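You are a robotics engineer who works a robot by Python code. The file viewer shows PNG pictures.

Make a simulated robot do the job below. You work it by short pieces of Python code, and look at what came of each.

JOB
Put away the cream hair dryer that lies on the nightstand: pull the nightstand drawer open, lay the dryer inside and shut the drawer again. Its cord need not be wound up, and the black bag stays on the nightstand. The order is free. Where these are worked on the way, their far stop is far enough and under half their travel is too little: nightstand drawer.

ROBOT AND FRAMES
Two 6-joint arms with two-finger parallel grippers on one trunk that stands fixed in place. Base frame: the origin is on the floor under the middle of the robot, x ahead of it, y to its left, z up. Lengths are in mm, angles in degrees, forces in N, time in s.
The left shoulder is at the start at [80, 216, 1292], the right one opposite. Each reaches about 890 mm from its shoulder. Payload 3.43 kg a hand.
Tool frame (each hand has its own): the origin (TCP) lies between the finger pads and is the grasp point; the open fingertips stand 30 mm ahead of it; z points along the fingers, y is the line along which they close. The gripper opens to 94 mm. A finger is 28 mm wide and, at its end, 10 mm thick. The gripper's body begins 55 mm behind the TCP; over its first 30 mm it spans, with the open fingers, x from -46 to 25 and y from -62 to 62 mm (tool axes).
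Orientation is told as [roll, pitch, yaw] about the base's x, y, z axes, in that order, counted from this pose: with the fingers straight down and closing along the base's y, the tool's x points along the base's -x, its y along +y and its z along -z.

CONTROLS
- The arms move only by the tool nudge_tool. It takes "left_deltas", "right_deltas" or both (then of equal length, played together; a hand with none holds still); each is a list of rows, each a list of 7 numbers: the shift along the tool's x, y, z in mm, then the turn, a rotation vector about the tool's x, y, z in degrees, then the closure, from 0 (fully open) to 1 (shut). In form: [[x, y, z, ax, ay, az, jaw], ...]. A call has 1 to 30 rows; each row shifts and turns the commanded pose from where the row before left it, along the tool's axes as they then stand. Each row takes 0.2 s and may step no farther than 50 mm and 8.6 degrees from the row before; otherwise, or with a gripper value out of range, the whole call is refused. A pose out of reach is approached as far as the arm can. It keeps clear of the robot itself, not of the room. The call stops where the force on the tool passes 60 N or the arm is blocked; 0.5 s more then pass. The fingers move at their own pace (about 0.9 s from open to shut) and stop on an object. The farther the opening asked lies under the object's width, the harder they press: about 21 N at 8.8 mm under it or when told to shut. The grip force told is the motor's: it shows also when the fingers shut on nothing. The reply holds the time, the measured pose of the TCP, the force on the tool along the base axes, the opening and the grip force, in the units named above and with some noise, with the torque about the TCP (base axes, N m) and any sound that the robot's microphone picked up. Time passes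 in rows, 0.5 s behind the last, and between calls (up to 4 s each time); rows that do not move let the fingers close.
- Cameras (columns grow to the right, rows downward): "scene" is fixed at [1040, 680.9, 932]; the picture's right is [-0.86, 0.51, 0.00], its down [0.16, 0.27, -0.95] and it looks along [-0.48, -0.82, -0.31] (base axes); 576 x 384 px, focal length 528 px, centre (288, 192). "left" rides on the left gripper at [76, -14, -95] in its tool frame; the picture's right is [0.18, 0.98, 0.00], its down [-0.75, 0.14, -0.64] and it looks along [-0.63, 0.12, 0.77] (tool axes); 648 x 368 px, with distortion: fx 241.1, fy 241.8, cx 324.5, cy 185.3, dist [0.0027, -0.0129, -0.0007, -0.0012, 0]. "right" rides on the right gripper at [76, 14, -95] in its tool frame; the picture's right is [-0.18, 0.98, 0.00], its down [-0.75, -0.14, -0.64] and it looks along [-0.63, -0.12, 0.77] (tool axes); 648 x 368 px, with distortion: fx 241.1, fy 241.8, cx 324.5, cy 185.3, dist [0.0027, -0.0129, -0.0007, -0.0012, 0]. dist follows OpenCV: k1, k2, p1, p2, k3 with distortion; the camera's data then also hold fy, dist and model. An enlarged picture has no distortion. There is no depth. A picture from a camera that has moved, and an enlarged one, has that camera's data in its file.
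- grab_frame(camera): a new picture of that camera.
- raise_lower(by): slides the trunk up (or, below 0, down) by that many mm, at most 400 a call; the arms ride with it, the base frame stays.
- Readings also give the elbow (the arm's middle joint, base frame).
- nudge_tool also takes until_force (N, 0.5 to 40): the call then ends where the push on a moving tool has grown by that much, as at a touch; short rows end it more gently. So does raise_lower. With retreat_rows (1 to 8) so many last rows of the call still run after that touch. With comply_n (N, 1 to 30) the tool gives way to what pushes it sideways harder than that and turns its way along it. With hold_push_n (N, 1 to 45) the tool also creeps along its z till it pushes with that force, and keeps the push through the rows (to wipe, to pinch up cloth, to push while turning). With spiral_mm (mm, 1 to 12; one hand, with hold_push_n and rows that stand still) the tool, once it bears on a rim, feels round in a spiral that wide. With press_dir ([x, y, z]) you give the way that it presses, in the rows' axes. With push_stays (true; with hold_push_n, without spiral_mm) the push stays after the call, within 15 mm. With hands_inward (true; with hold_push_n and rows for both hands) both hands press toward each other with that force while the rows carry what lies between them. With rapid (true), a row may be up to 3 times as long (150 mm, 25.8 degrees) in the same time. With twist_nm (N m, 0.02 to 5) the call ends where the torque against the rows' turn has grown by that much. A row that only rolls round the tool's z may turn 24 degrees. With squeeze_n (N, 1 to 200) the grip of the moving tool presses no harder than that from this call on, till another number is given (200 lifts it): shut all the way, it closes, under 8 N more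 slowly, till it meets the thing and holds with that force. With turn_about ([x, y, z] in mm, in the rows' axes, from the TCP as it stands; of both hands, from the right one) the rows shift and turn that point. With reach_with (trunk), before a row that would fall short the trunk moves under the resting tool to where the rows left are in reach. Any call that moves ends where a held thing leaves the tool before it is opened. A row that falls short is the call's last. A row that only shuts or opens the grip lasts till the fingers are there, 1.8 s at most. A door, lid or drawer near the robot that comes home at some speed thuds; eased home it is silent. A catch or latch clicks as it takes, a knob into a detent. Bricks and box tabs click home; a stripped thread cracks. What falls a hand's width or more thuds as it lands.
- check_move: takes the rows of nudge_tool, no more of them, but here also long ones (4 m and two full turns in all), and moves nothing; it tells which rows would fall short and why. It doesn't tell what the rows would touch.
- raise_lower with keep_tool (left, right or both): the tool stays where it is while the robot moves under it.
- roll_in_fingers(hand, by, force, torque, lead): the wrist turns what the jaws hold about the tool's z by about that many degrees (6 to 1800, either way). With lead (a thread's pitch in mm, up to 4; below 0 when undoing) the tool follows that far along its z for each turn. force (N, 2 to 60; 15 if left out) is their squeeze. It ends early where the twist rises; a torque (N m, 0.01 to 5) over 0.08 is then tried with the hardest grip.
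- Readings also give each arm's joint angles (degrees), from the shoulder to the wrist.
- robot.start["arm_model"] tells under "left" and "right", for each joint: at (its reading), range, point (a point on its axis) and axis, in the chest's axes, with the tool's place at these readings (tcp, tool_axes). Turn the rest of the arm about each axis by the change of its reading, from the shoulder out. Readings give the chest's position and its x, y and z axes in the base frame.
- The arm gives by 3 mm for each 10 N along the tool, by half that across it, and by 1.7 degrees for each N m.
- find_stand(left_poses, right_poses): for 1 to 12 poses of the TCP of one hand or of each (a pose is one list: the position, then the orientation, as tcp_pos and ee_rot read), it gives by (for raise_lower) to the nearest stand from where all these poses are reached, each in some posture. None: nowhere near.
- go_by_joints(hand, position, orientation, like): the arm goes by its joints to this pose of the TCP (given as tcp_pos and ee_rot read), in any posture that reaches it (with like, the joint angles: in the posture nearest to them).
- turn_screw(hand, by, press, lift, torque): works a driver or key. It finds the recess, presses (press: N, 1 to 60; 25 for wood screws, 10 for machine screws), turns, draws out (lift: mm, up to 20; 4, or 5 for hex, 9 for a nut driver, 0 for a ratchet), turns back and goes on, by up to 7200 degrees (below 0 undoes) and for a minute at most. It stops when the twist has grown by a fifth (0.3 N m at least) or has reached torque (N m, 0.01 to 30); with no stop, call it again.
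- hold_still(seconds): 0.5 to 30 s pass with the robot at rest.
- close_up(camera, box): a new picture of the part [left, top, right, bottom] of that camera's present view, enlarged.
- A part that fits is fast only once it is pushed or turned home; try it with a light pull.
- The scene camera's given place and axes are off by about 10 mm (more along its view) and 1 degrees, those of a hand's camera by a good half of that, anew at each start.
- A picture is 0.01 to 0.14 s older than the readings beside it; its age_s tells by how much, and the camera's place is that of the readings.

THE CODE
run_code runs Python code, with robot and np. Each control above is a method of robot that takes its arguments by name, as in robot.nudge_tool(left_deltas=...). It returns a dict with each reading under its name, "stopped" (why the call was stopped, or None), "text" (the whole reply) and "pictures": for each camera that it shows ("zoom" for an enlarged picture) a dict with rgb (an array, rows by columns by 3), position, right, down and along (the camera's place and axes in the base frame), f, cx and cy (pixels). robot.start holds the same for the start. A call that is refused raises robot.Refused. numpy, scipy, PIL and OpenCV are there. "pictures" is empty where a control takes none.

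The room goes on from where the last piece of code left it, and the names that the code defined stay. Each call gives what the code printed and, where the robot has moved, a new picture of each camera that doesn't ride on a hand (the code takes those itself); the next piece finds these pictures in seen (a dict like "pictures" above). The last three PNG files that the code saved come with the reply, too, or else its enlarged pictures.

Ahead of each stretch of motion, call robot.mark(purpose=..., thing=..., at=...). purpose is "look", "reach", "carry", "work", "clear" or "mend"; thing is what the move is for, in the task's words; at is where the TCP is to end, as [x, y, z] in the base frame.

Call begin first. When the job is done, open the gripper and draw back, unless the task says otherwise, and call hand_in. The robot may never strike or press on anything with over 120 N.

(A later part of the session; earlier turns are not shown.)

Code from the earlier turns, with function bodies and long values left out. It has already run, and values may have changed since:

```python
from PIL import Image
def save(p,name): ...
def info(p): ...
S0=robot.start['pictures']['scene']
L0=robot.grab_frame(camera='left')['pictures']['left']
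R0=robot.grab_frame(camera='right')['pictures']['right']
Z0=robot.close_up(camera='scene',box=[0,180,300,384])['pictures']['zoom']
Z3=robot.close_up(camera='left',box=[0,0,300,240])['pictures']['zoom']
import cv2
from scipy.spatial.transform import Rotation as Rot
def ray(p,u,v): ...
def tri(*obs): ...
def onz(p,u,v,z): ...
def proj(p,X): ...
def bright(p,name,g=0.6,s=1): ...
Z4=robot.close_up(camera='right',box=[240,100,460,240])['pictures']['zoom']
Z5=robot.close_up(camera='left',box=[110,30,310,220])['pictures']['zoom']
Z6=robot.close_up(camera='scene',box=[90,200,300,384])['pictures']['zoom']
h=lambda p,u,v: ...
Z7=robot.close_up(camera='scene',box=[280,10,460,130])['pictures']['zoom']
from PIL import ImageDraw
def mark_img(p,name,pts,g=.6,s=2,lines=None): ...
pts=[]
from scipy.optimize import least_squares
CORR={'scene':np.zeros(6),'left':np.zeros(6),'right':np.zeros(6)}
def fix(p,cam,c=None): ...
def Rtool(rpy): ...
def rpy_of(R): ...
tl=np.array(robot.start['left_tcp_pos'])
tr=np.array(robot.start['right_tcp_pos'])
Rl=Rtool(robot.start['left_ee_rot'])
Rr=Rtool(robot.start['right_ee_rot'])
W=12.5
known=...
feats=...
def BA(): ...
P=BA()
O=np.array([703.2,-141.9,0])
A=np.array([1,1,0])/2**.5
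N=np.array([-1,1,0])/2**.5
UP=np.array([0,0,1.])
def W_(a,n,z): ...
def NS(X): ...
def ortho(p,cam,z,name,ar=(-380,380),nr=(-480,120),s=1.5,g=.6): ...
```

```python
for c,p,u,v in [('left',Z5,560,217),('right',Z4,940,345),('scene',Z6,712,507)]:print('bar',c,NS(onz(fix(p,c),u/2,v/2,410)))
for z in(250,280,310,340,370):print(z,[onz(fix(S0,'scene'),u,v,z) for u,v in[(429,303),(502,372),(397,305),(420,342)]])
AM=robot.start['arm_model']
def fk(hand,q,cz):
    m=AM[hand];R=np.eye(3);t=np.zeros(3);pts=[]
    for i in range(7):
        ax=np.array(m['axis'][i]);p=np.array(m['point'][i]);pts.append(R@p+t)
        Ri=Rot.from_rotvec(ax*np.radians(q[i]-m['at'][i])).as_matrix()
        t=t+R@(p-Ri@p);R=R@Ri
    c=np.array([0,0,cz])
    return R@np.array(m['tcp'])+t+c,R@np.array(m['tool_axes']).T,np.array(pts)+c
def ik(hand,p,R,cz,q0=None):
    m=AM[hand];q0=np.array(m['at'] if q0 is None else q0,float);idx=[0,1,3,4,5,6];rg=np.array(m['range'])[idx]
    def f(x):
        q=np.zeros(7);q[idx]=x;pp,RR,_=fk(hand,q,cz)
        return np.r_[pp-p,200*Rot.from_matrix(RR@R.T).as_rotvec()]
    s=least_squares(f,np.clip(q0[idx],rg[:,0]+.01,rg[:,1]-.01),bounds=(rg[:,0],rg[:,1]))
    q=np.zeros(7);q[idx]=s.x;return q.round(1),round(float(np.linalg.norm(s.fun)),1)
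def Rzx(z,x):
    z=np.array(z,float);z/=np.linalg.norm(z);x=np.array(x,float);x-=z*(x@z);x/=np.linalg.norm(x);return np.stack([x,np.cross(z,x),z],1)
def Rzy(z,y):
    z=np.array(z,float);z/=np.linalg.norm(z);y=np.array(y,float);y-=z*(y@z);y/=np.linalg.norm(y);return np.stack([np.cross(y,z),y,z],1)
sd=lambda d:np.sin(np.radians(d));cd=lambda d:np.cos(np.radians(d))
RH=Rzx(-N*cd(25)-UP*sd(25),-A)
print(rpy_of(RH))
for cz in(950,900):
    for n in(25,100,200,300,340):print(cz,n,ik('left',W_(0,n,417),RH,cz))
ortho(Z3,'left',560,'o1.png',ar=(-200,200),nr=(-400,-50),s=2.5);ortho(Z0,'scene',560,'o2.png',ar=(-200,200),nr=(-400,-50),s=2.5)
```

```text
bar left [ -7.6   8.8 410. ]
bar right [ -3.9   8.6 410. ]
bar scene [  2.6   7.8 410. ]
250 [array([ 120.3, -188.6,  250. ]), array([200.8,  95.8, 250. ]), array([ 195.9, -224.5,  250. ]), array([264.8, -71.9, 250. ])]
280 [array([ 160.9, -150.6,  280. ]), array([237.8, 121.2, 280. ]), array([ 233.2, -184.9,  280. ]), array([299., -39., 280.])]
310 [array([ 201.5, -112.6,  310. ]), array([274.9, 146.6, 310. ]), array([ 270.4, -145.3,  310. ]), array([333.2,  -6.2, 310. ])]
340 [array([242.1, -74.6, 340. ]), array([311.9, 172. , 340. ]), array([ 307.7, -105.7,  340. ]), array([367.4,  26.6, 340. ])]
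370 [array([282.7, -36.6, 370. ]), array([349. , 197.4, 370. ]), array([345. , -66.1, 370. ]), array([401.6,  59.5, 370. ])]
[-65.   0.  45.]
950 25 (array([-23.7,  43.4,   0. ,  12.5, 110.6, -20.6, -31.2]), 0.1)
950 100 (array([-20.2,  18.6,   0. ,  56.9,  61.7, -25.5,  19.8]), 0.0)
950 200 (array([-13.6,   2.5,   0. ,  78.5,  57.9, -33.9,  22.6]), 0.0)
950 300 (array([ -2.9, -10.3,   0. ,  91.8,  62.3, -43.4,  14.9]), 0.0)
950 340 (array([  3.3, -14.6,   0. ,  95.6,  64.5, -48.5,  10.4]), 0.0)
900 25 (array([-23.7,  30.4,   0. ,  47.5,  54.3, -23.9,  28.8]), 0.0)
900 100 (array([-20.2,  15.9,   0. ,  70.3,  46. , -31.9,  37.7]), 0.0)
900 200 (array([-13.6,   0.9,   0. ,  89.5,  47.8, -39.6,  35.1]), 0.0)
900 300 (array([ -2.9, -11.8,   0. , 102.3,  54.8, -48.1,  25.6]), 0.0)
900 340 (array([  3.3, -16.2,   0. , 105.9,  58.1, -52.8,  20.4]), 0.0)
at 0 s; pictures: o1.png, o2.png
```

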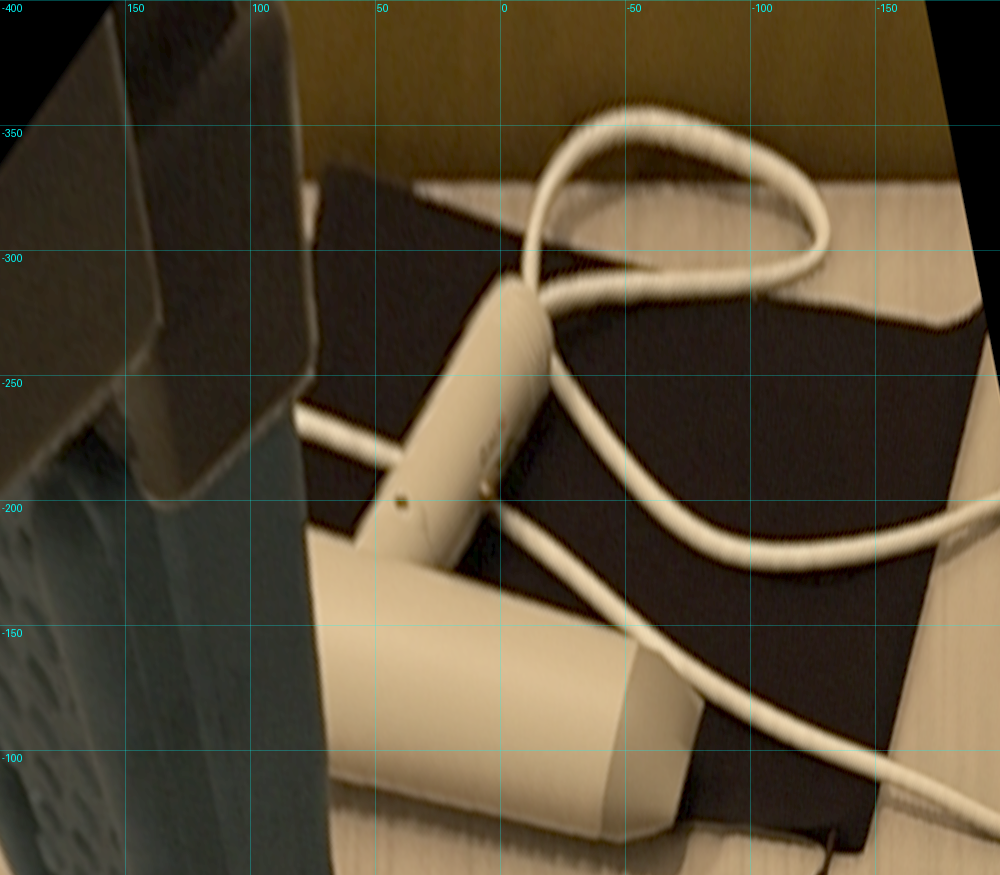

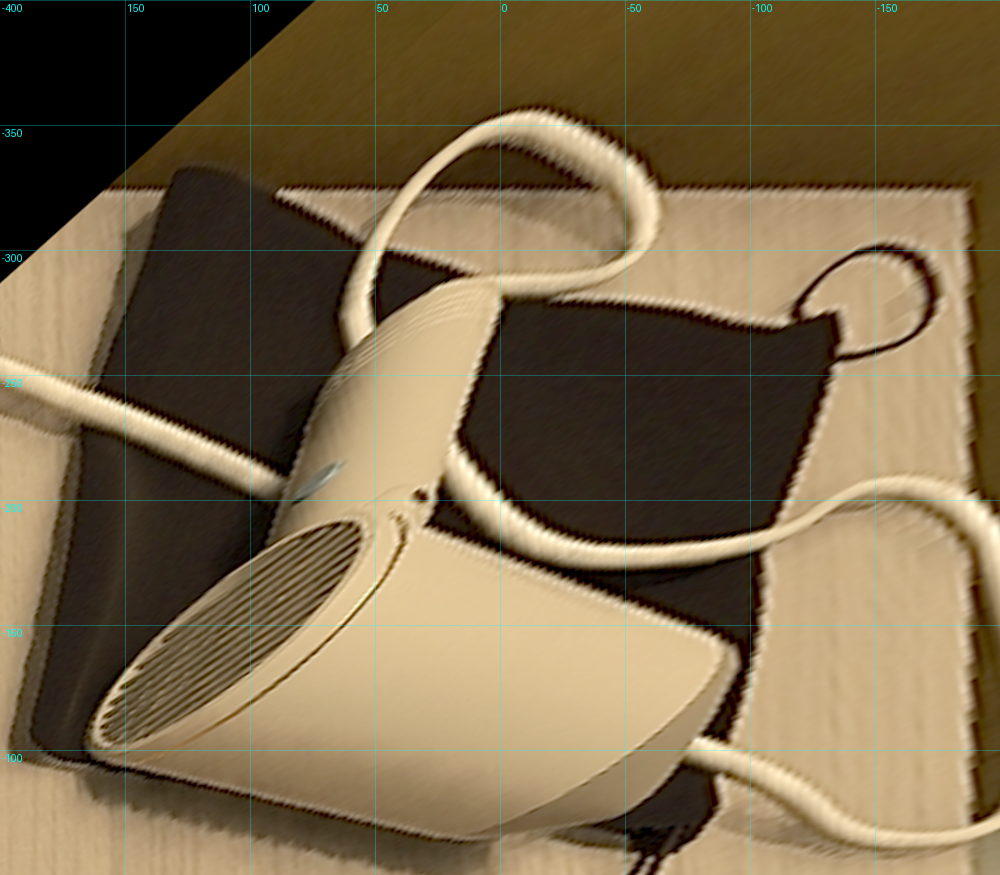

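```python
from scipy.interpolate import PchipInterpolator, CubicSpline
from scipy.spatial.transform import Slerp
ST=dict(robot.start)
def upd(r,show=True):
    ST.update({k:v for k,v in r.items() if k!='pictures'})
    if show:
        print('stopped:',r['stopped'],'t',r.get('clock'),'chest',r.get('chest position'))
        for h_ in('left','right'):
            if h_+'_tcp_pos' in r:print(' ',h_,r[h_+'_tcp_pos'],'NS',NS(r[h_+'_tcp_pos']),r[h_+'_ee_rot'],'F',r[h_+'_contact_force'],'T',r[h_+'_ft_torque'],'gap',r[h_+'_finger_gap'],r[h_+'_grip_force'],'q',r[h_+'_joint angles'])
    return r
def pose(h_):return np.array(ST[h_+'_tcp_pos'],float),Rtool(ST[h_+'_ee_rot'])
JAW={'left':0.,'right':0.}
def path(h_,wps,n=None,vmax=40,wmax=7.5,ease=(2,2)):
    p0,R0_=pose(h_);Ps=[p0]+[np.array(w[0],float) for w in wps];Rs=[R0_]+[w[1] for w in wps];Js=[JAW[h_]]+[w[2] for w in wps]
    d=[max(np.linalg.norm(Ps[i+1]-Ps[i])/vmax,np.degrees(Rot.from_matrix(Rs[i].T@Rs[i+1]).magnitude())/wmax,1e-3) for i in range(len(wps))]
    s=np.r_[0,np.cumsum(d)]
    if n is None:n=int(np.ceil(s[-1]+sum(ease)/2))
    w=np.array([min(1,(i+1)/(ease[0]+1),(n-i)/(ease[1]+1)) for i in range(n)]);t=np.minimum(np.cumsum(w)/w.sum()*s[-1],s[-1])
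    PP=PchipInterpolator(s,np.array(Ps))(t);RR=Slerp(s,Rot.from_matrix(np.array(Rs)))(t).as_matrix();JJ=np.interp(t,s,Js)
    rows=[];p,R=p0,R0_
    for pp,rr,j in zip(PP,RR,JJ):
        rows.append([round(float(x),3) for x in np.r_[R.T@(pp-p),np.degrees(Rot.from_matrix(R.T@rr).as_rotvec()),j]]);p,R=pp,rr
    return rows
def sim(h_,rows,cz=None,every=1):
    p,R=pose(h_);q=ST[h_+'_joint angles'];cz=cz or ST['chest position'][2]
    for i,r in enumerate(rows):
        p=p+R@np.array(r[:3]);R=R@Rot.from_rotvec(np.radians(r[3:6])).as_matrix();q,e=ik(h_,p,R,cz,q)
        if i%every==0 or i==len(rows)-1:print(i,NS(p),round(np.linalg.norm(r[:3])),round(np.linalg.norm(r[3:6]),1),q,e)
def go(left=None,right=None,**k):
    a={}
    if left is not None:a['left_deltas']=left
    if right is not None:a['right_deltas']=right
    r=robot.nudge_tool(**a,**k)
    if left is not None:JAW['left']=left[-1][6]
    if right is not None:JAW['right']=right[-1][6]
    return upd(r)
RH=Rzx(-N*cd(20)-UP*sd(20),-A)
BAR=W_(1,8.5,410);GH=BAR-17*RH[:,2]
bx=np.array([cd(30),sd(30),0]);by=np.array([-sd(30),cd(30),0])
RD=Rzy(bx*sd(35)-UP*cd(35),by);GD=W_(28,-124,562)
print(GD,ik('right',GD,RD,892),ik('left',GH,RH,892))
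PL=GH-70*RH[:,2]+400*UP;PR=GD-230*RD[:,2]
print(PL,PR,ik('right',PR,RD,892))
rl=path('left',[(PL,RH,.55)],n=13);rr=path('right',[(PR,RD,0)],n=13)
sim('left',rl,every=2);sim('right',rr,every=2)
print(robot.check_move(left_deltas=rl,right_deltas=rr)['text'])
```

```text
[ 810.68023074 -209.78225099  562.        ] (array([  4.8,  53.3,   0. ,  47.8,  20.1, -72.3, -36. ]), 0.0) (array([-23.4,  29.9,   0. ,  46.5,  69.8, -21.7,  13.9]), 0.0)
[640.08841602 -77.37420246 839.75575247] [ 696.43192482 -275.74354117  750.40497019] (array([  13. ,   50.6,    0. ,   91.3,   25.1, -112.8,  -27.1]), 0.0)
0 [ 83.1 299.2 862.7] 7 2.5 [  -9.7   21.9    0.    92.5    2.  -113.2   11.8] 0.0
2 [ 70.2 266.5 859.1] 21 7.4 [  -9.5   21.     0.    92.4   10.9 -105.3   20.4] 0.0
4 [ 54.9 227.3 854.8] 21 7.4 [ -9.9  19.1   0.   91.6  19.7 -93.1  28.6] 0.0
6 [ 39.5 188.2 850.5] 21 7.4 [-11.3  16.9   0.   89.5  26.9 -78.1  34.7] 0.0
8 [ 24.1 149.  846.2] 21 7.4 [-13.9  15.2   0.   85.3  33.8 -60.6  38.5] 0.0
10 [  8.7 109.8 841.9] 21 7.4 [-17.9  15.1   0.   78.   42.8 -40.9  38.4] 0.0
12 [  1.   90.3 839.8] 7 2.5 [-20.3  16.    0.   72.7  50.6 -30.6  34.7] 0.0
0 [-295.3  108.7  781.8] 9 1.4 [  10.1   -1.9    0.   109.     0.6 -106.2  -10.9] 0.0
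2 [-264.7   77.7  776.9] 26 4.2 [ 10.4   2.    0.  103.5   3.1 -99.9 -15. ] 0.0
4 [-228.    40.4  771. ] 26 4.2 [ 10.9   6.9   0.   95.9   6.7 -91.7 -20.7] 0.0
6 [-191.3    3.2  765.1] 26 4.2 [ 11.4  12.2   0.   86.7  10.9 -83.  -27.3] 0.0
8 [-154.5  -34.   759.2] 26 4.2 [ 12.1  18.4   0.   75.4  16.  -73.7 -35.4] 0.0
10 [-117.8  -71.2  753.4] 26 4.2 [ 12.7  26.2   0.   60.4  22.9 -63.5 -45.9] 0.0
12 [-99.4 -89.9 750.4] 9 1.4 [ 13.   31.3   0.   50.3  27.6 -57.6 -53. ] 0.0
every row is in reach
at 0 s; pictures: scene
```

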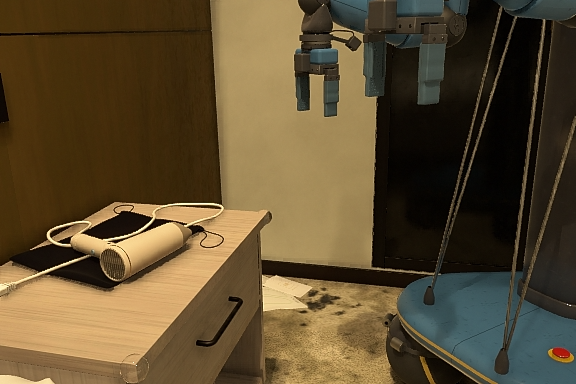

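```python
PR=GD-185*RD[:,2]
rl=path('left',[(PL,RH,.55)],n=13);rr=path('right',[(PR,RD,0)],n=13)
robot.mark(purpose='reach',thing='nightstand drawer handle',at=GH.round(1).tolist())
r=go(rl,rr)
L1=robot.grab_frame(camera='left')['pictures']['left'];R1=robot.grab_frame(camera='right')['pictures']['right']
bright(L1,'L1.png',.65,2);bright(R1,'R1.png',.65,2)
if not r['stopped']:
    r=upd(robot.raise_lower(by=-400,keep_tool='right'))
    L2=robot.grab_frame(camera='left')['pictures']['left']
    mark_img(fix(L2,'left'),'L2.png',[P['hrf'],P['hrn'],BAR],lines=[[W_(-65,8.5,410),W_(65,8.5,410)]])
```

```text
stopped: None t 3.5 chest [2.0, -0.4, 1291.9]
  left [640.3, -77.5, 839.9] NS [  1.1  90.  839.9] [-69.9, 0.1, 45.0] F [0.0, -0.1, 0.3] T [-0.02, -0.01, -0.01] gap 41.2 0.1 q [-20.4, 15.9, 0.0, 73.1, 50.1, -30.8, 35.3]
  right [720.8, -263.6, 713.3] NS [-73.6 -98.5 713.3] [-0.6, -34.8, 29.9] F [0.0, -0.1, 1.0] T [-0.01, 0.02, 0.0] gap 93.7 0.0 q [11.1, 46.6, 0.0, 14.2, 36.2, -38.7, -65.3]
stopped: None t 10.0 chest [-0.5, -0.1, 890.5]
  left [641.1, -78.4, 440.6] NS [  1.   88.8 440.6] [-69.9, 0.1, 45.0] F [0.4, 0.5, 0.4] T [0.0, -0.02, 0.01] gap 41.2 0.1 q [-20.3, 16.0, 0.0, 72.9, 50.2, -30.8, 35.2]
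  right [721.1, -264.1, 713.7] NS [-73.8 -99.1 713.7] [-0.1, -35.2, 29.8] F [-0.1, 0.3, 0.1] T [0.0, 0.02, -0.03] gap 93.7 0.1 q [11.3, 49.1, 0.0, 86.1, 23.1, -105.8, -28.9]
at 10 s; pictures: scene, L1.png, R1.png, L2.png
```

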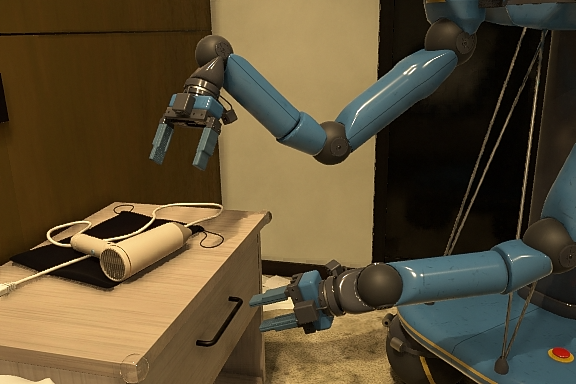

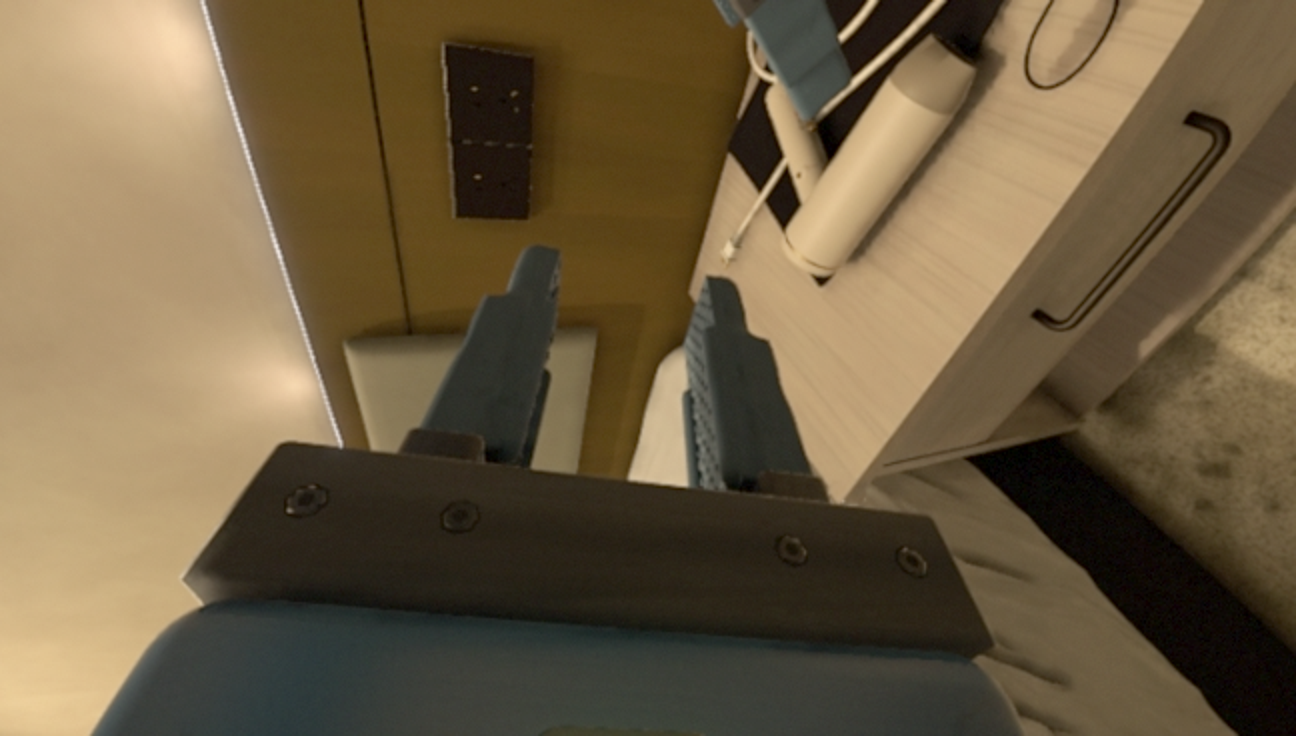

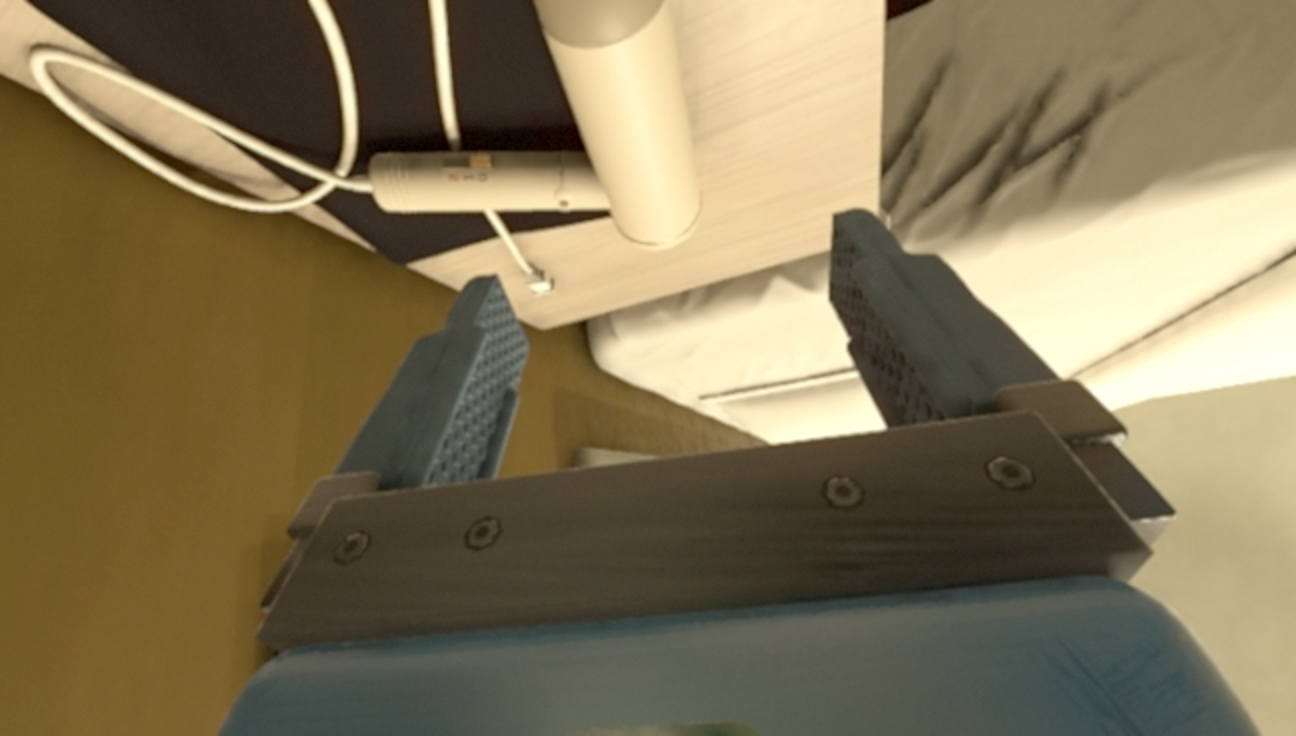

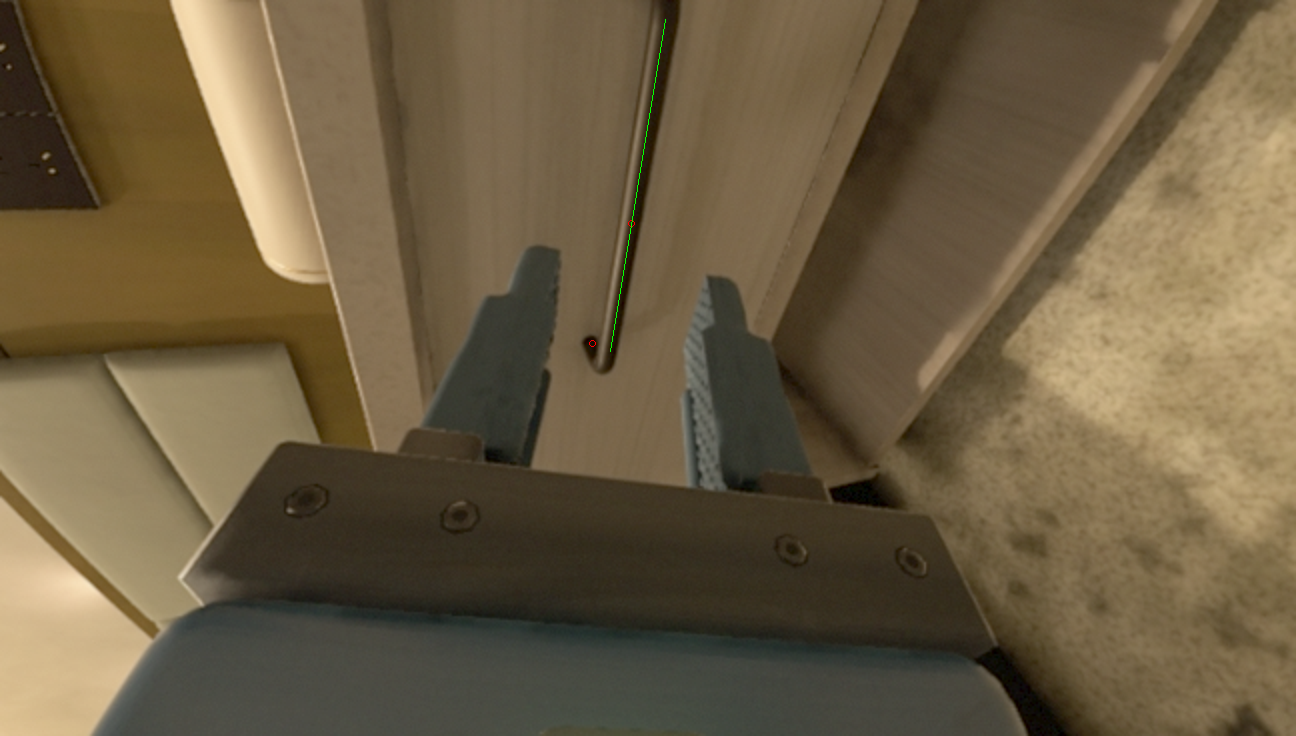

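```python
BAR=W_(1,8.5,411);GH=BAR-17*RH[:,2]
rl=path('left',[(GH,RH,.68)],n=5,ease=(1,2))+[[0,0,0,0,0,0,1.]]
r=go(rl)
L3=robot.grab_frame(camera='left')['pictures']['left'];bright(L3,'L3.png',.65,2)
```

```text
stopped: None t 12.2 chest [-0.6, -0.2, 890.5]
  left [685.6, -122.8, 417.6] NS [  1.1  26.  417.6] [-70.2, 0.0, 44.9] F [-0.8, -2.5, 2.5] T [-0.06, 0.01, 0.04] gap 9.8 20.8 q [-23.3, 29.3, 0.0, 47.8, 68.6, -22.0, 15.3]
  right [721.4, -266.0, 714.3] NS [ -74.9 -100.6  714.3] [-0.1, -35.2, 29.8] F [1.2, -0.7, -0.3] T [0.03, 0.0, 0.03] gap 93.7 0.0 q [11.3, 49.0, 0.0, 86.1, 23.1, -105.7, -28.9]
at 12 s; pictures: scene, L3.png
```

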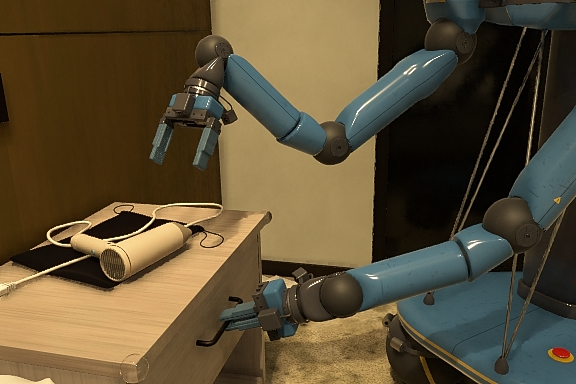

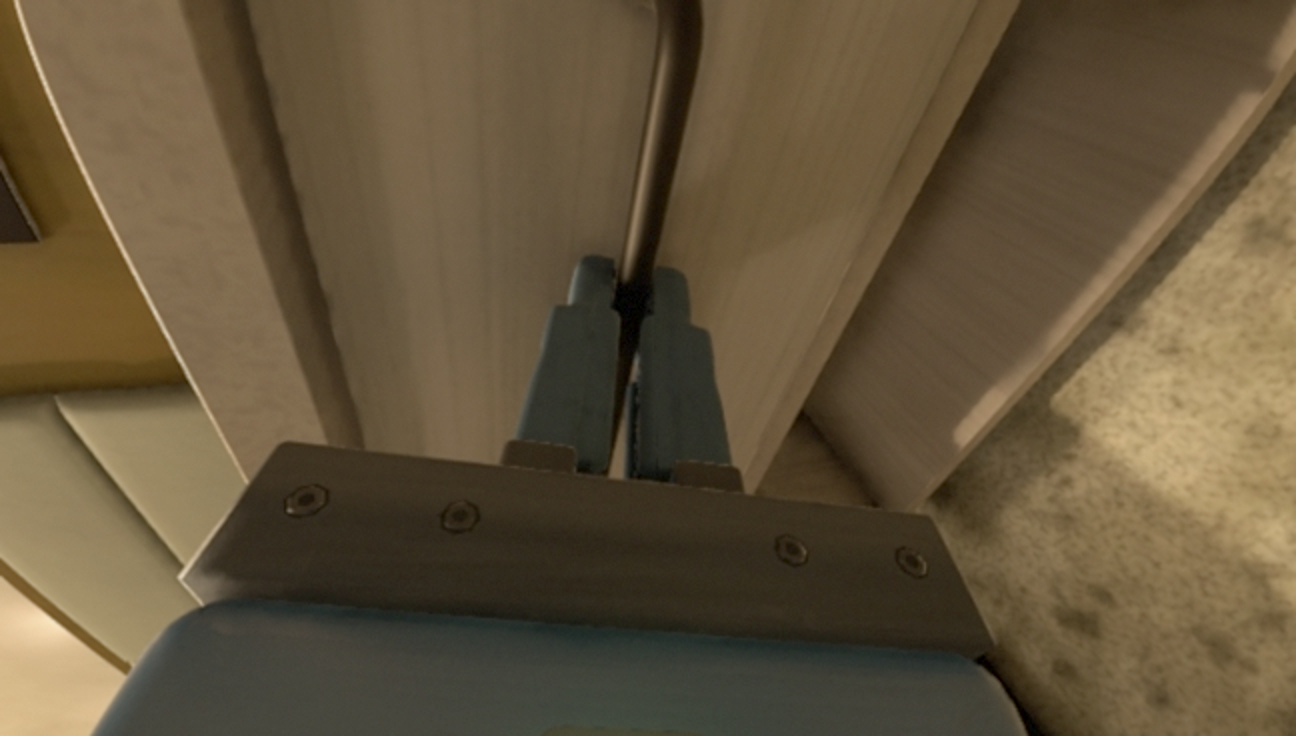

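```python
G0,RG=pose('left')
robot.mark(purpose='work',thing='nightstand drawer',at=(G0+260*N).round(1).tolist())
rl=path('left',[(G0+180*N,RG,1.)],n=11,ease=(3,2))
r=go(rl,comply_n=10)
print(r['text'][:300])
L4=robot.grab_frame(camera='left')['pictures']['left'];bright(L4,'L4.png',.65,1)
```

```text
stopped: None t 14.8 chest [-0.8, -0.2, 890.5]
  left [558.3, 4.2, 417.2] NS [  0.8 205.8 417.2] [-70.2, 0.2, 44.8] F [-0.3, -3.7, 3.0] T [-0.05, 0.04, -0.06] gap 9.9 21.0 q [-12.3, -0.5, 0.0, 89.6, 57.6, -37.4, 26.4]
  right [721.3, -265.8, 714.5] NS [ -74.8 -100.4  714.5] [-0.1, -35.2, 29.8] F [0.6, 0.1, -0.9] T [-0.06, -0.01, 0.02] gap 93.7 0.1 q [11.3, 49.0, 0.0, 86.1, 23.1, -105.7, -28.9]
clock: 14.8
left_tcp_pos: [558.3, 4.2, 417.2]
left_ee_rot: [-70.2, 0.2, 44.8]
left_contact_force: [-0.3, -3.7, 3.0]
left_ft_torque: [-0.05, 0.04, -0.06]
left_finger_gap: 9.9
left_grip_force: 21.0
left_joint angles: [-12.3, -0.5, 0.0, 89.6, 57.6, -37.4, 26.4]
left_elbow: [112.7, 208.4, 530.4]
right_t
at 15 s; pictures: scene, L4.png
```

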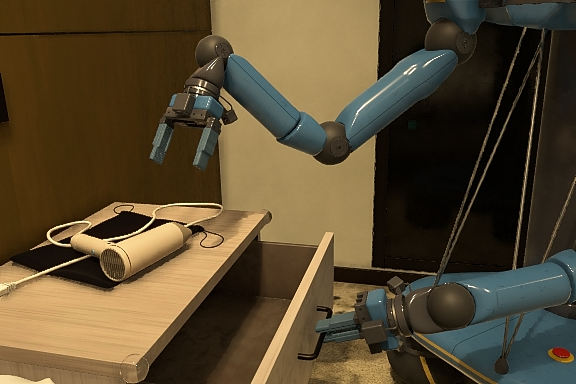

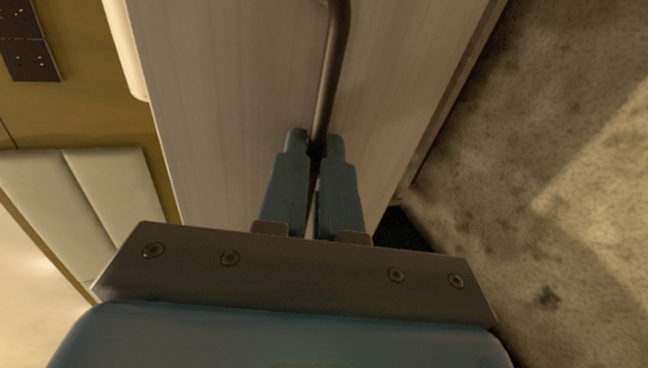

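```python
rl=path('left',[(G0+300*N,RG,1.)],n=12,ease=(0,0))
print(robot.check_move(left_deltas=rl)['text'])
r=go(rl,until_force=12)
L4=robot.grab_frame(camera='left')['pictures']['left'];bright(L4,'L4.png',.65,1)
R2=robot.grab_frame(camera='right')['pictures']['right']
Z8=robot.close_up(camera='scene',box=[150,200,426,384])['pictures']['zoom']; bright(Z8,'Z8.png',.5,2)
```

```text
every row is in reach
stopped: stopped in row 11 (left hand): the force on the tool changed by as much as was asked; the commanded pose now lies on the row's line, as far along as the tool got t 19.6 chest [-0.6, -0.1, 890.5]
  left [487.5, 75.2, 416.8] NS [  1.  306.  416.8] [-70.1, 0.2, 44.8] F [0.8, -1.5, 1.6] T [-0.04, 0.07, -0.06] gap 9.9 20.9 q [-0.9, -12.9, 0.0, 101.8, 63.5, -47.3, 18.1]
  right [721.8, -265.6, 714.5] NS [ -74.3 -100.6  714.5] [-0.2, -35.1, 30.1] F [-0.1, 0.3, -0.1] T [0.0, -0.02, -0.01] gap 93.7 0.0 q [11.3, 49.1, 0.0, 86.0, 23.1, -105.7, -29.0]
at 20 s; pictures: scene, L4.png, Z8.png
```

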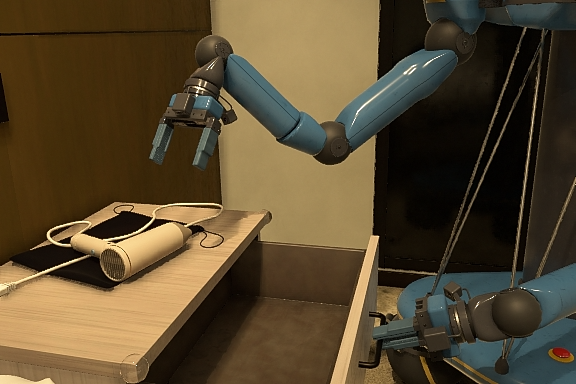

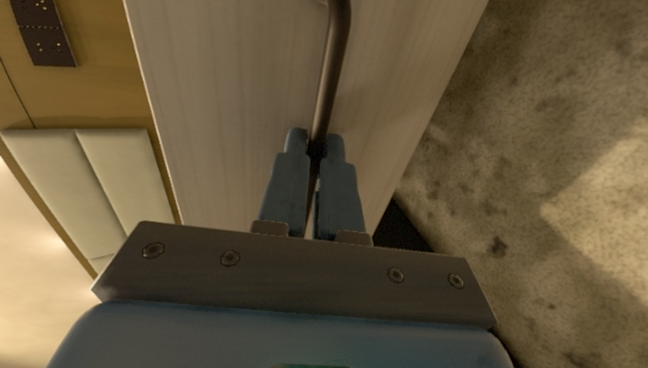

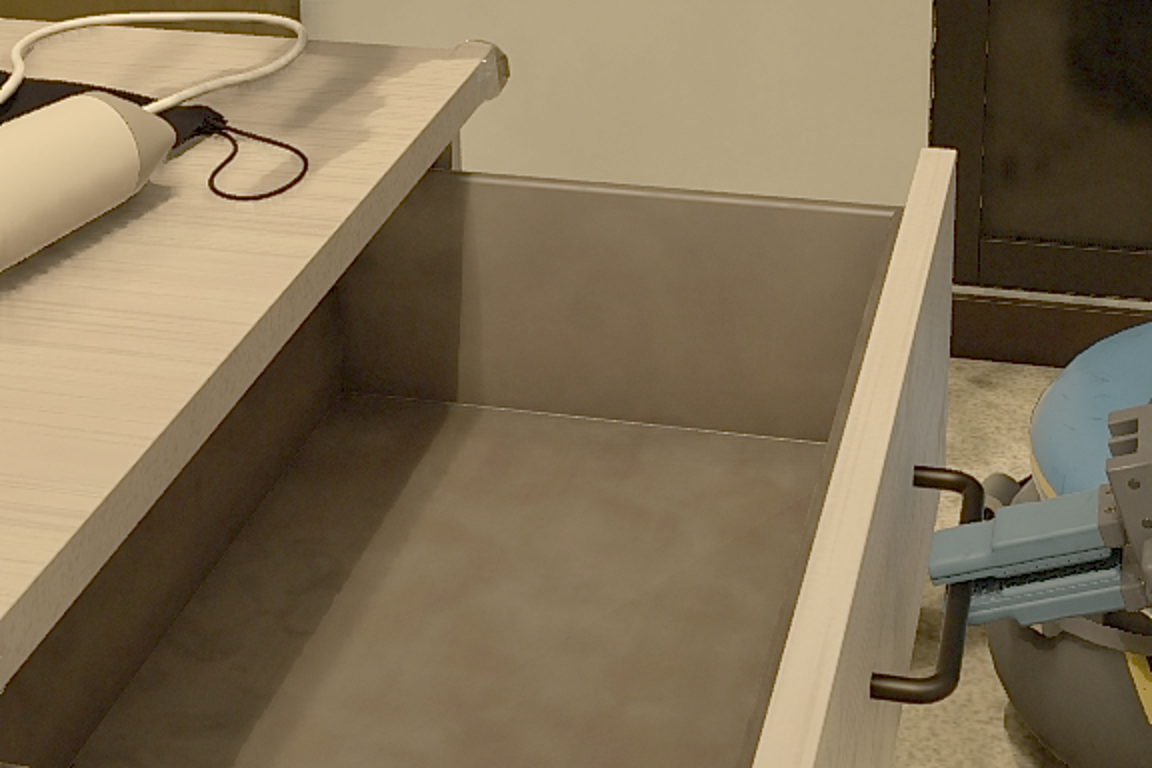

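```python
def onp(p,u,v,ax,val):
    o,d=ray(p,u,v);return NS(o+d*(val-(o-O)@ax)/(d@ax))
q=fix(Z8,'scene')
print('front top outer',onp(q,956/2,151/2,N,261.5))
zt=onp(q,956/2,151/2,N,261.5)[2]
print('front top inner',onp(q,921/2,149/2,UP,zt))
for a_ in(-240,-250,-260):print(a_,[onp(q,u/2,v/2,A,a_) for u,v in[(890,214),(470,178),(825,441),(343,392)]])
print('back floor edge',[onp(q,75/2,765/2,UP,z) for z in(290,300,310)])
feats['hrf'].append(('left',L1,1191,118));feats['hrn']+=[('left',L1,1036,314),('left',L2,589,343)]
feats['screw']+=[('left',L1,799,175),('right',R1,564,204)]
feats['plug']=[('left',L1,729,250),('right',R1,540,282)]
P=BA()
for n in P:print(n,NS(P[n]))
sil=[('right',R1,[(553,58),(580,130),(606,192),(673,40),(685,110),(697,180)]),
('left',L1,[(880,90),(845,142),(795,217),(943,127),(895,185),(850,248)]),
('scene',Z6,[(270,174),(360,138),(450,102),(330,303),(420,250),(510,200)]),
('left',Z5,[(160,446),(240,522),(330,603),(270,378),(350,453),(420,518)])]
def resb(x):
    p1=W_(100,x[0],x[1]);p2=W_(-48,x[2],x[3]);ax=(p2-p1);Ln=np.linalg.norm(ax);ax/=Ln;r=[]
    for c,p,l in sil:
        for u,v in l:
            o,d=ray(fix(p,c),u/2,v/2);m=np.cross(d,ax);m/=np.linalg.norm(m)
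            t=np.linalg.lstsq(np.stack([ax,-d],1),o-p1,rcond=None)[0][0]/Ln
            r.append(abs((o-p1)@m)-(x[4]+(x[5]-x[4])*t))
    return r
s=least_squares(resb,[-143,560,-104,560,33,30]);print(s.x.round(1),np.round(s.fun,1))
print('handle end',onp(fix(R1,'right'),372/2,183/2,UP,550))
ortho(R1,'right',555,'o1.png',ar=(-200,300),nr=(-420,20),s=2)
ortho(L1,'left',560,'o2.png',ar=(-200,300),nr=(-420,20),s=2)
```

```text
front top outer [-240.3  261.5  505.1]
front top inner [-239.4  244.   505.1]
-240 [array([-240. ,  229.2,  467.7]), array([-240. ,    3.7,  468. ]), array([-240. ,  198. ,  332.9]), array([-240. ,  -75.8,  330.3])]
-250 [array([-250. ,  228.2,  463.3]), array([-250. ,    0.5,  463.6]), array([-250. ,  196.7,  327.3]), array([-250. ,  -79.7,  324.6])]
-260 [array([-260. ,  227.2,  459. ]), array([-260. ,   -2.7,  459.2]), array([-260. ,  195.3,  321.6]), array([-260. ,  -83.7,  318.9])]
back floor edge [array([  48.5, -101.1,  290. ]), array([ 60.4, -94.2, 300. ]), array([ 72.4, -87.4, 310. ])]
scene [-4.62  1.9   7.33  1.06 -0.19  1.17]
left [ 6.1  -0.41 -1.56 -0.22  0.12 -0.03]
right [-6.93  2.79  2.43 -0.2   0.1   0.17]
cost 17.40228817531915
hrf [ 664.1 -210.1  410.2] [0.1, 0.6, 0.6, 0.2]
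hrn [777.4 -96.8 410.2] [0.9, 0.8, 0.3, 0.6]
cf [ 495.4 -352.2  521.4] [0.2, 0.2]
cn [917.2  70.6 522.2] [0.2, 0.2]
bagc [ 672.7 -314.1  528.6] [1.1, 1.6, 1.4]
screw [ 873.3 -250.7  565. ] [1.4, 0.7, 0.4, 0.5]
dbf [ 529.9 -351.1  283.9] [1.7, 1.7]
plug [1056.1 -235.5  529.3] [1.7, 1.7]
hrf [-75.9 -20.6 410.2]
hrn [ 84.4 -20.6 410.2]
cf [-295.6   -1.8  521.4]
cn [301.6  -1.1 522.2]
bagc [-143.3 -100.2  528.6]
screw [  43.3 -197.2  565. ]
dbf [-270.5  -25.4  283.9]
plug [ 183.4 -315.7  529.3]
[-155.8  553.2 -119.9  548.8   30.1   26.6] [-0.3  0.2 -0.9  0.   0.1  0.2  0.2  0.5  0.6 -0.5 -3.5 -2.3  0.6  0.4
  0.2  0.3 -0.7 -0.6 -0.6 -0.1 -1.   1.3  2.2  3.4]
handle end [ -14.6 -292.3  550. ]
at 20 s; pictures: o1.png, o2.png
```

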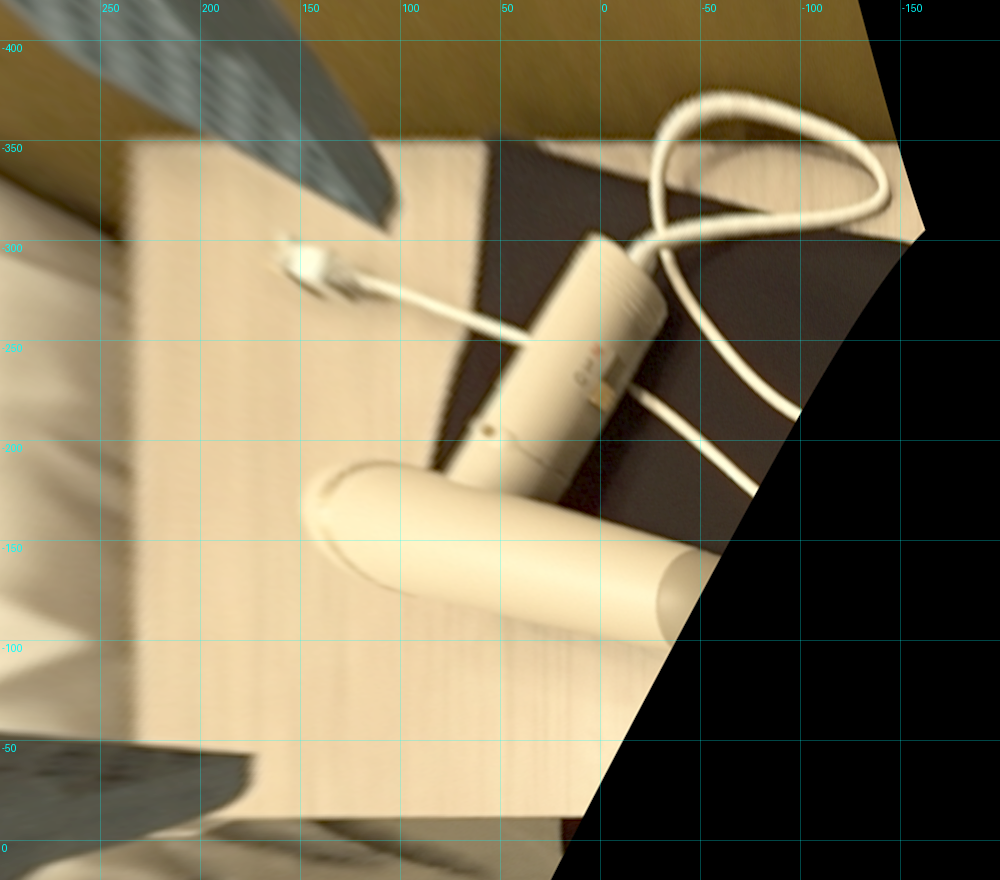

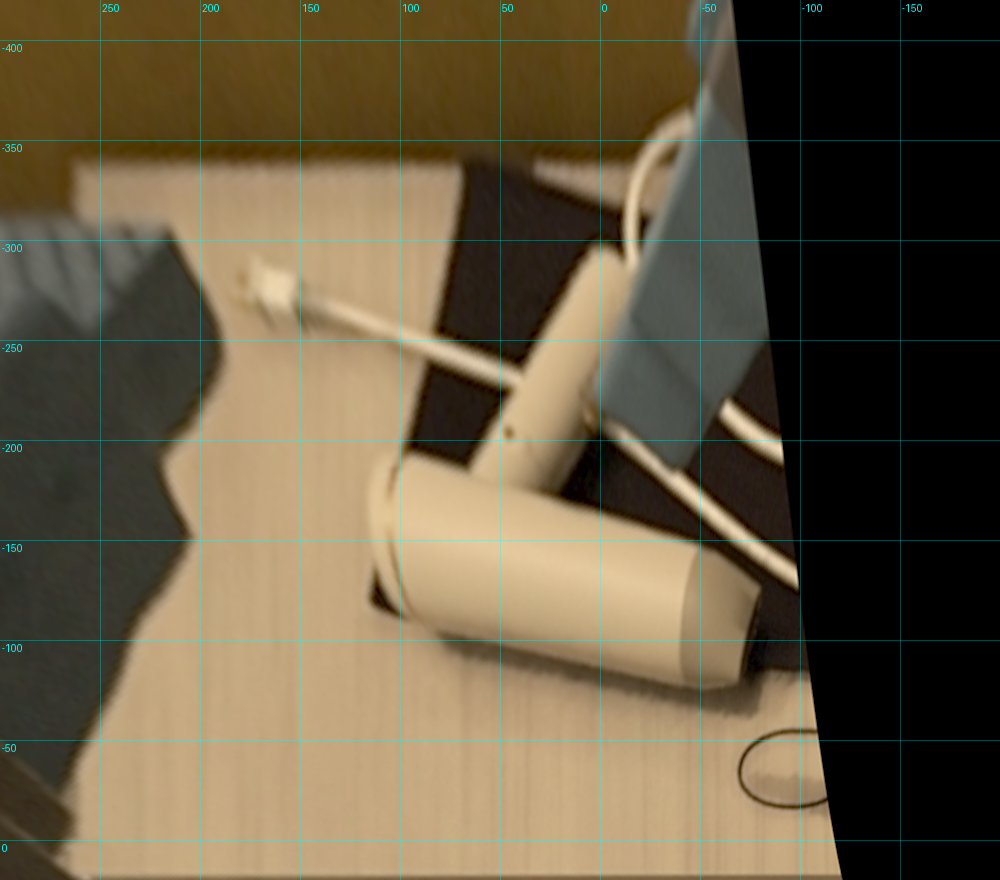

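```python
q=fix(Z8,'scene')
print('front top outer',[onp(q,956/2,151/2,A,a_) for a_ in(-250,-268)])
for a_ in(-235,-245):print(a_,[onp(q,u/2,v/2,A,a_) for u,v in[(890,214),(470,178),(825,441),(343,392)]])
def Rdry(head,tilt):
    bx=np.array([cd(head),sd(head),0]);by=np.array([-sd(head),cd(head),0])
    return Rzy(bx*sd(tilt)-UP*cd(tilt),by)
RD=Rdry(31.4,20);GD=W_(-4.5,-130.4,565)
cz=ST['chest position'][2]
print(GD,ik('right',GD,RD,cz))
BOX=[((-270,229,300),(270,262,503)),((-262,-20,300),(-240,244,468)),((240,-20,300),(262,244,468)),((-300,-395,496),(303,0,522))]
def clear(h_,q,cz):
    p,R,pts=fk(h_,q,cz);out={}
    segs={'upper':(pts[1],pts[3],50),'fore1':(pts[3],pts[4],45),'fore2':(pts[4],pts[5],42),'wrist':(pts[5],p-R[:,2]*110,42),'cam':(p+R@[76,14 if h_=='right' else -14,-95],p+R@[90,14 if h_=='right' else -14,-112],24),'body':(p+R@[-8,-40,-80],p+R@[-8,40,-80],38)}
    for k,(a,b,r) in segs.items():
        X=np.array([NS(a+(b-a)*t) for t in np.linspace(0,1,15)])
        out[k]=round(min(np.linalg.norm(X-np.clip(X,lo,hi),axis=1).min() for lo,hi in BOX)-r)
    return out
RP=Rdry(45,20)
for a_,n_,z_ in[(70,180,650),(70,180,520),(70,170,430),(70,165,368),(90,165,368),(50,165,368)]:
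    q_,e=ik('right',W_(a_,n_,z_),RP,cz);print(a_,n_,z_,q_,e,clear('right',q_,cz))
rr=path('right',[(GD-75*RD[:,2],RD,.14),(GD,RD,.14)],n=9,ease=(1,3));sim('right',rr)
```

```text
front top outer [array([-250. ,  260. ,  499.3]), array([-268. ,  258.7,  492. ])]
-235 [array([-235. ,  228.6,  467.9]), array([-235. ,    3. ,  469.1]), array([-235. ,  196.8,  333. ]), array([-235. ,  -77.1,  331.7])]
-245 [array([-245. ,  227.6,  463.5]), array([-2.450e+02, -2.000e-01,  4.648e+02]), array([-245. ,  195.5,  327.4]), array([-245.,  -81.,  326.])]
[ 792.22474375 -237.28870478  565.        ] (array([  5.1,  61.3,   0. ,  36.8,  11.8, -82. , -36.5]), 0.0)
70 180 650 [ -22.    43.7    0.    89.1    8.4 -114.   -18.3] 0.0 {'upper': 102, 'fore1': 107, 'fore2': 151, 'wrist': 214, 'cam': 190, 'body': 188}
70 180 520 [-22.   33.8   0.   81.5   7.7 -96.7 -20.8] 0.0 {'upper': 63, 'fore1': 68, 'fore2': 75, 'wrist': 88, 'cam': 64, 'body': 57}
70 170 430 [-21.1  31.4   0.   69.2   8.  -82.3 -23.7] 0.0 {'upper': 57, 'fore1': 35, 'fore2': 38, 'wrist': 24, 'cam': 21, 'body': -18}
70 165 368 [-20.6  32.2   0.   56.7   8.6 -70.7 -26. ] 0.0 {'upper': 58, 'fore1': 17, 'fore2': 19, 'wrist': 22, 'cam': 26, 'body': -14}
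90 165 368 [-21.4  36.6   0.   49.    8.5 -67.4 -25.6] 0.0 {'upper': 72, 'fore1': 29, 'fore2': 27, 'wrist': 22, 'cam': 26, 'body': -14}
50 165 368 [-19.7  28.4   0.   63.1   8.8 -73.5 -26.5] 0.0 {'upper': 52, 'fore1': 7, 'fore2': 10, 'wrist': 22, 'cam': 26, 'body': -14}
0 [ -67.7 -104.7  704.9] 12 1.9 [  10.7   50.5    0.    82.    21.6 -105.1  -30. ] 0.0
1 [ -55.1 -112.   685.2] 25 3.9 [   9.3   52.6    0.    74.9   18.7 -103.4  -31.6] 0.0
2 [ -43.5 -118.2  664.8] 24 3.9 [   8.1   54.9    0.    67.1   15.9 -101.3  -33. ] 0.0
3 [ -33.1 -122.9  643.9] 24 3.9 [  6.9  57.6   0.   58.5  13.2 -98.7 -34.2] 0.0
4 [ -24.  -126.3  622.3] 24 1.5 [  6.2  59.1   0.   51.8  12.1 -94.7 -34.9] 0.0
5 [ -15.5 -128.8  599.9] 24 0.0 [  5.7  59.7   0.   46.4  11.9 -89.9 -35.5] 0.0
6 [  -9.7 -129.9  582.6] 18 0.0 [  5.4  60.4   0.   41.8  11.8 -86.1 -35.9] 0.0
7 [  -6.2 -130.3  570.9] 12 0.0 [  5.2  61.    0.   38.6  11.8 -83.4 -36.3] 0.0
8 [  -4.5 -130.4  565. ] 6 0.0 [  5.1  61.3   0.   36.8  11.8 -82.  -36.5] 0.0
at 20 s; pictures: none, as the robot has not moved
```

```python
robot.mark(purpose='reach',thing='cream hair dryer',at=GD.round(1).tolist())
r=go(right=rr)
R3=robot.grab_frame(camera='right')['pictures']['right'];bright(R3,'R3.png',.8,2)
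Z9=robot.close_up(camera='scene',box=[40,160,250,300])['pictures']['zoom']; bright(Z9,'Z9.png',.6,2)
```

```text
stopped: None t 21.8 chest [-0.6, -0.0, 890.5]
  left [487.5, 75.1, 416.8] NS [  0.9 306.  416.8] [-70.0, 0.2, 45.0] F [-0.3, 0.0, 0.9] T [-0.04, 0.06, -0.01] gap 9.9 21.1 q [-1.0, -13.0, 0.0, 101.9, 63.3, -47.1, 18.3]
  right [793.0, -236.1, 563.6] NS [  -3.1 -130.1  563.6] [0.0, -20.1, 31.2] F [-0.1, -0.7, 0.0] T [0.02, 0.0, 0.03] gap 81.6 0.1 q [5.0, 60.8, 0.0, 37.6, 12.0, -82.1, -36.1]
at 22 s; pictures: scene, R3.png, Z9.png
```

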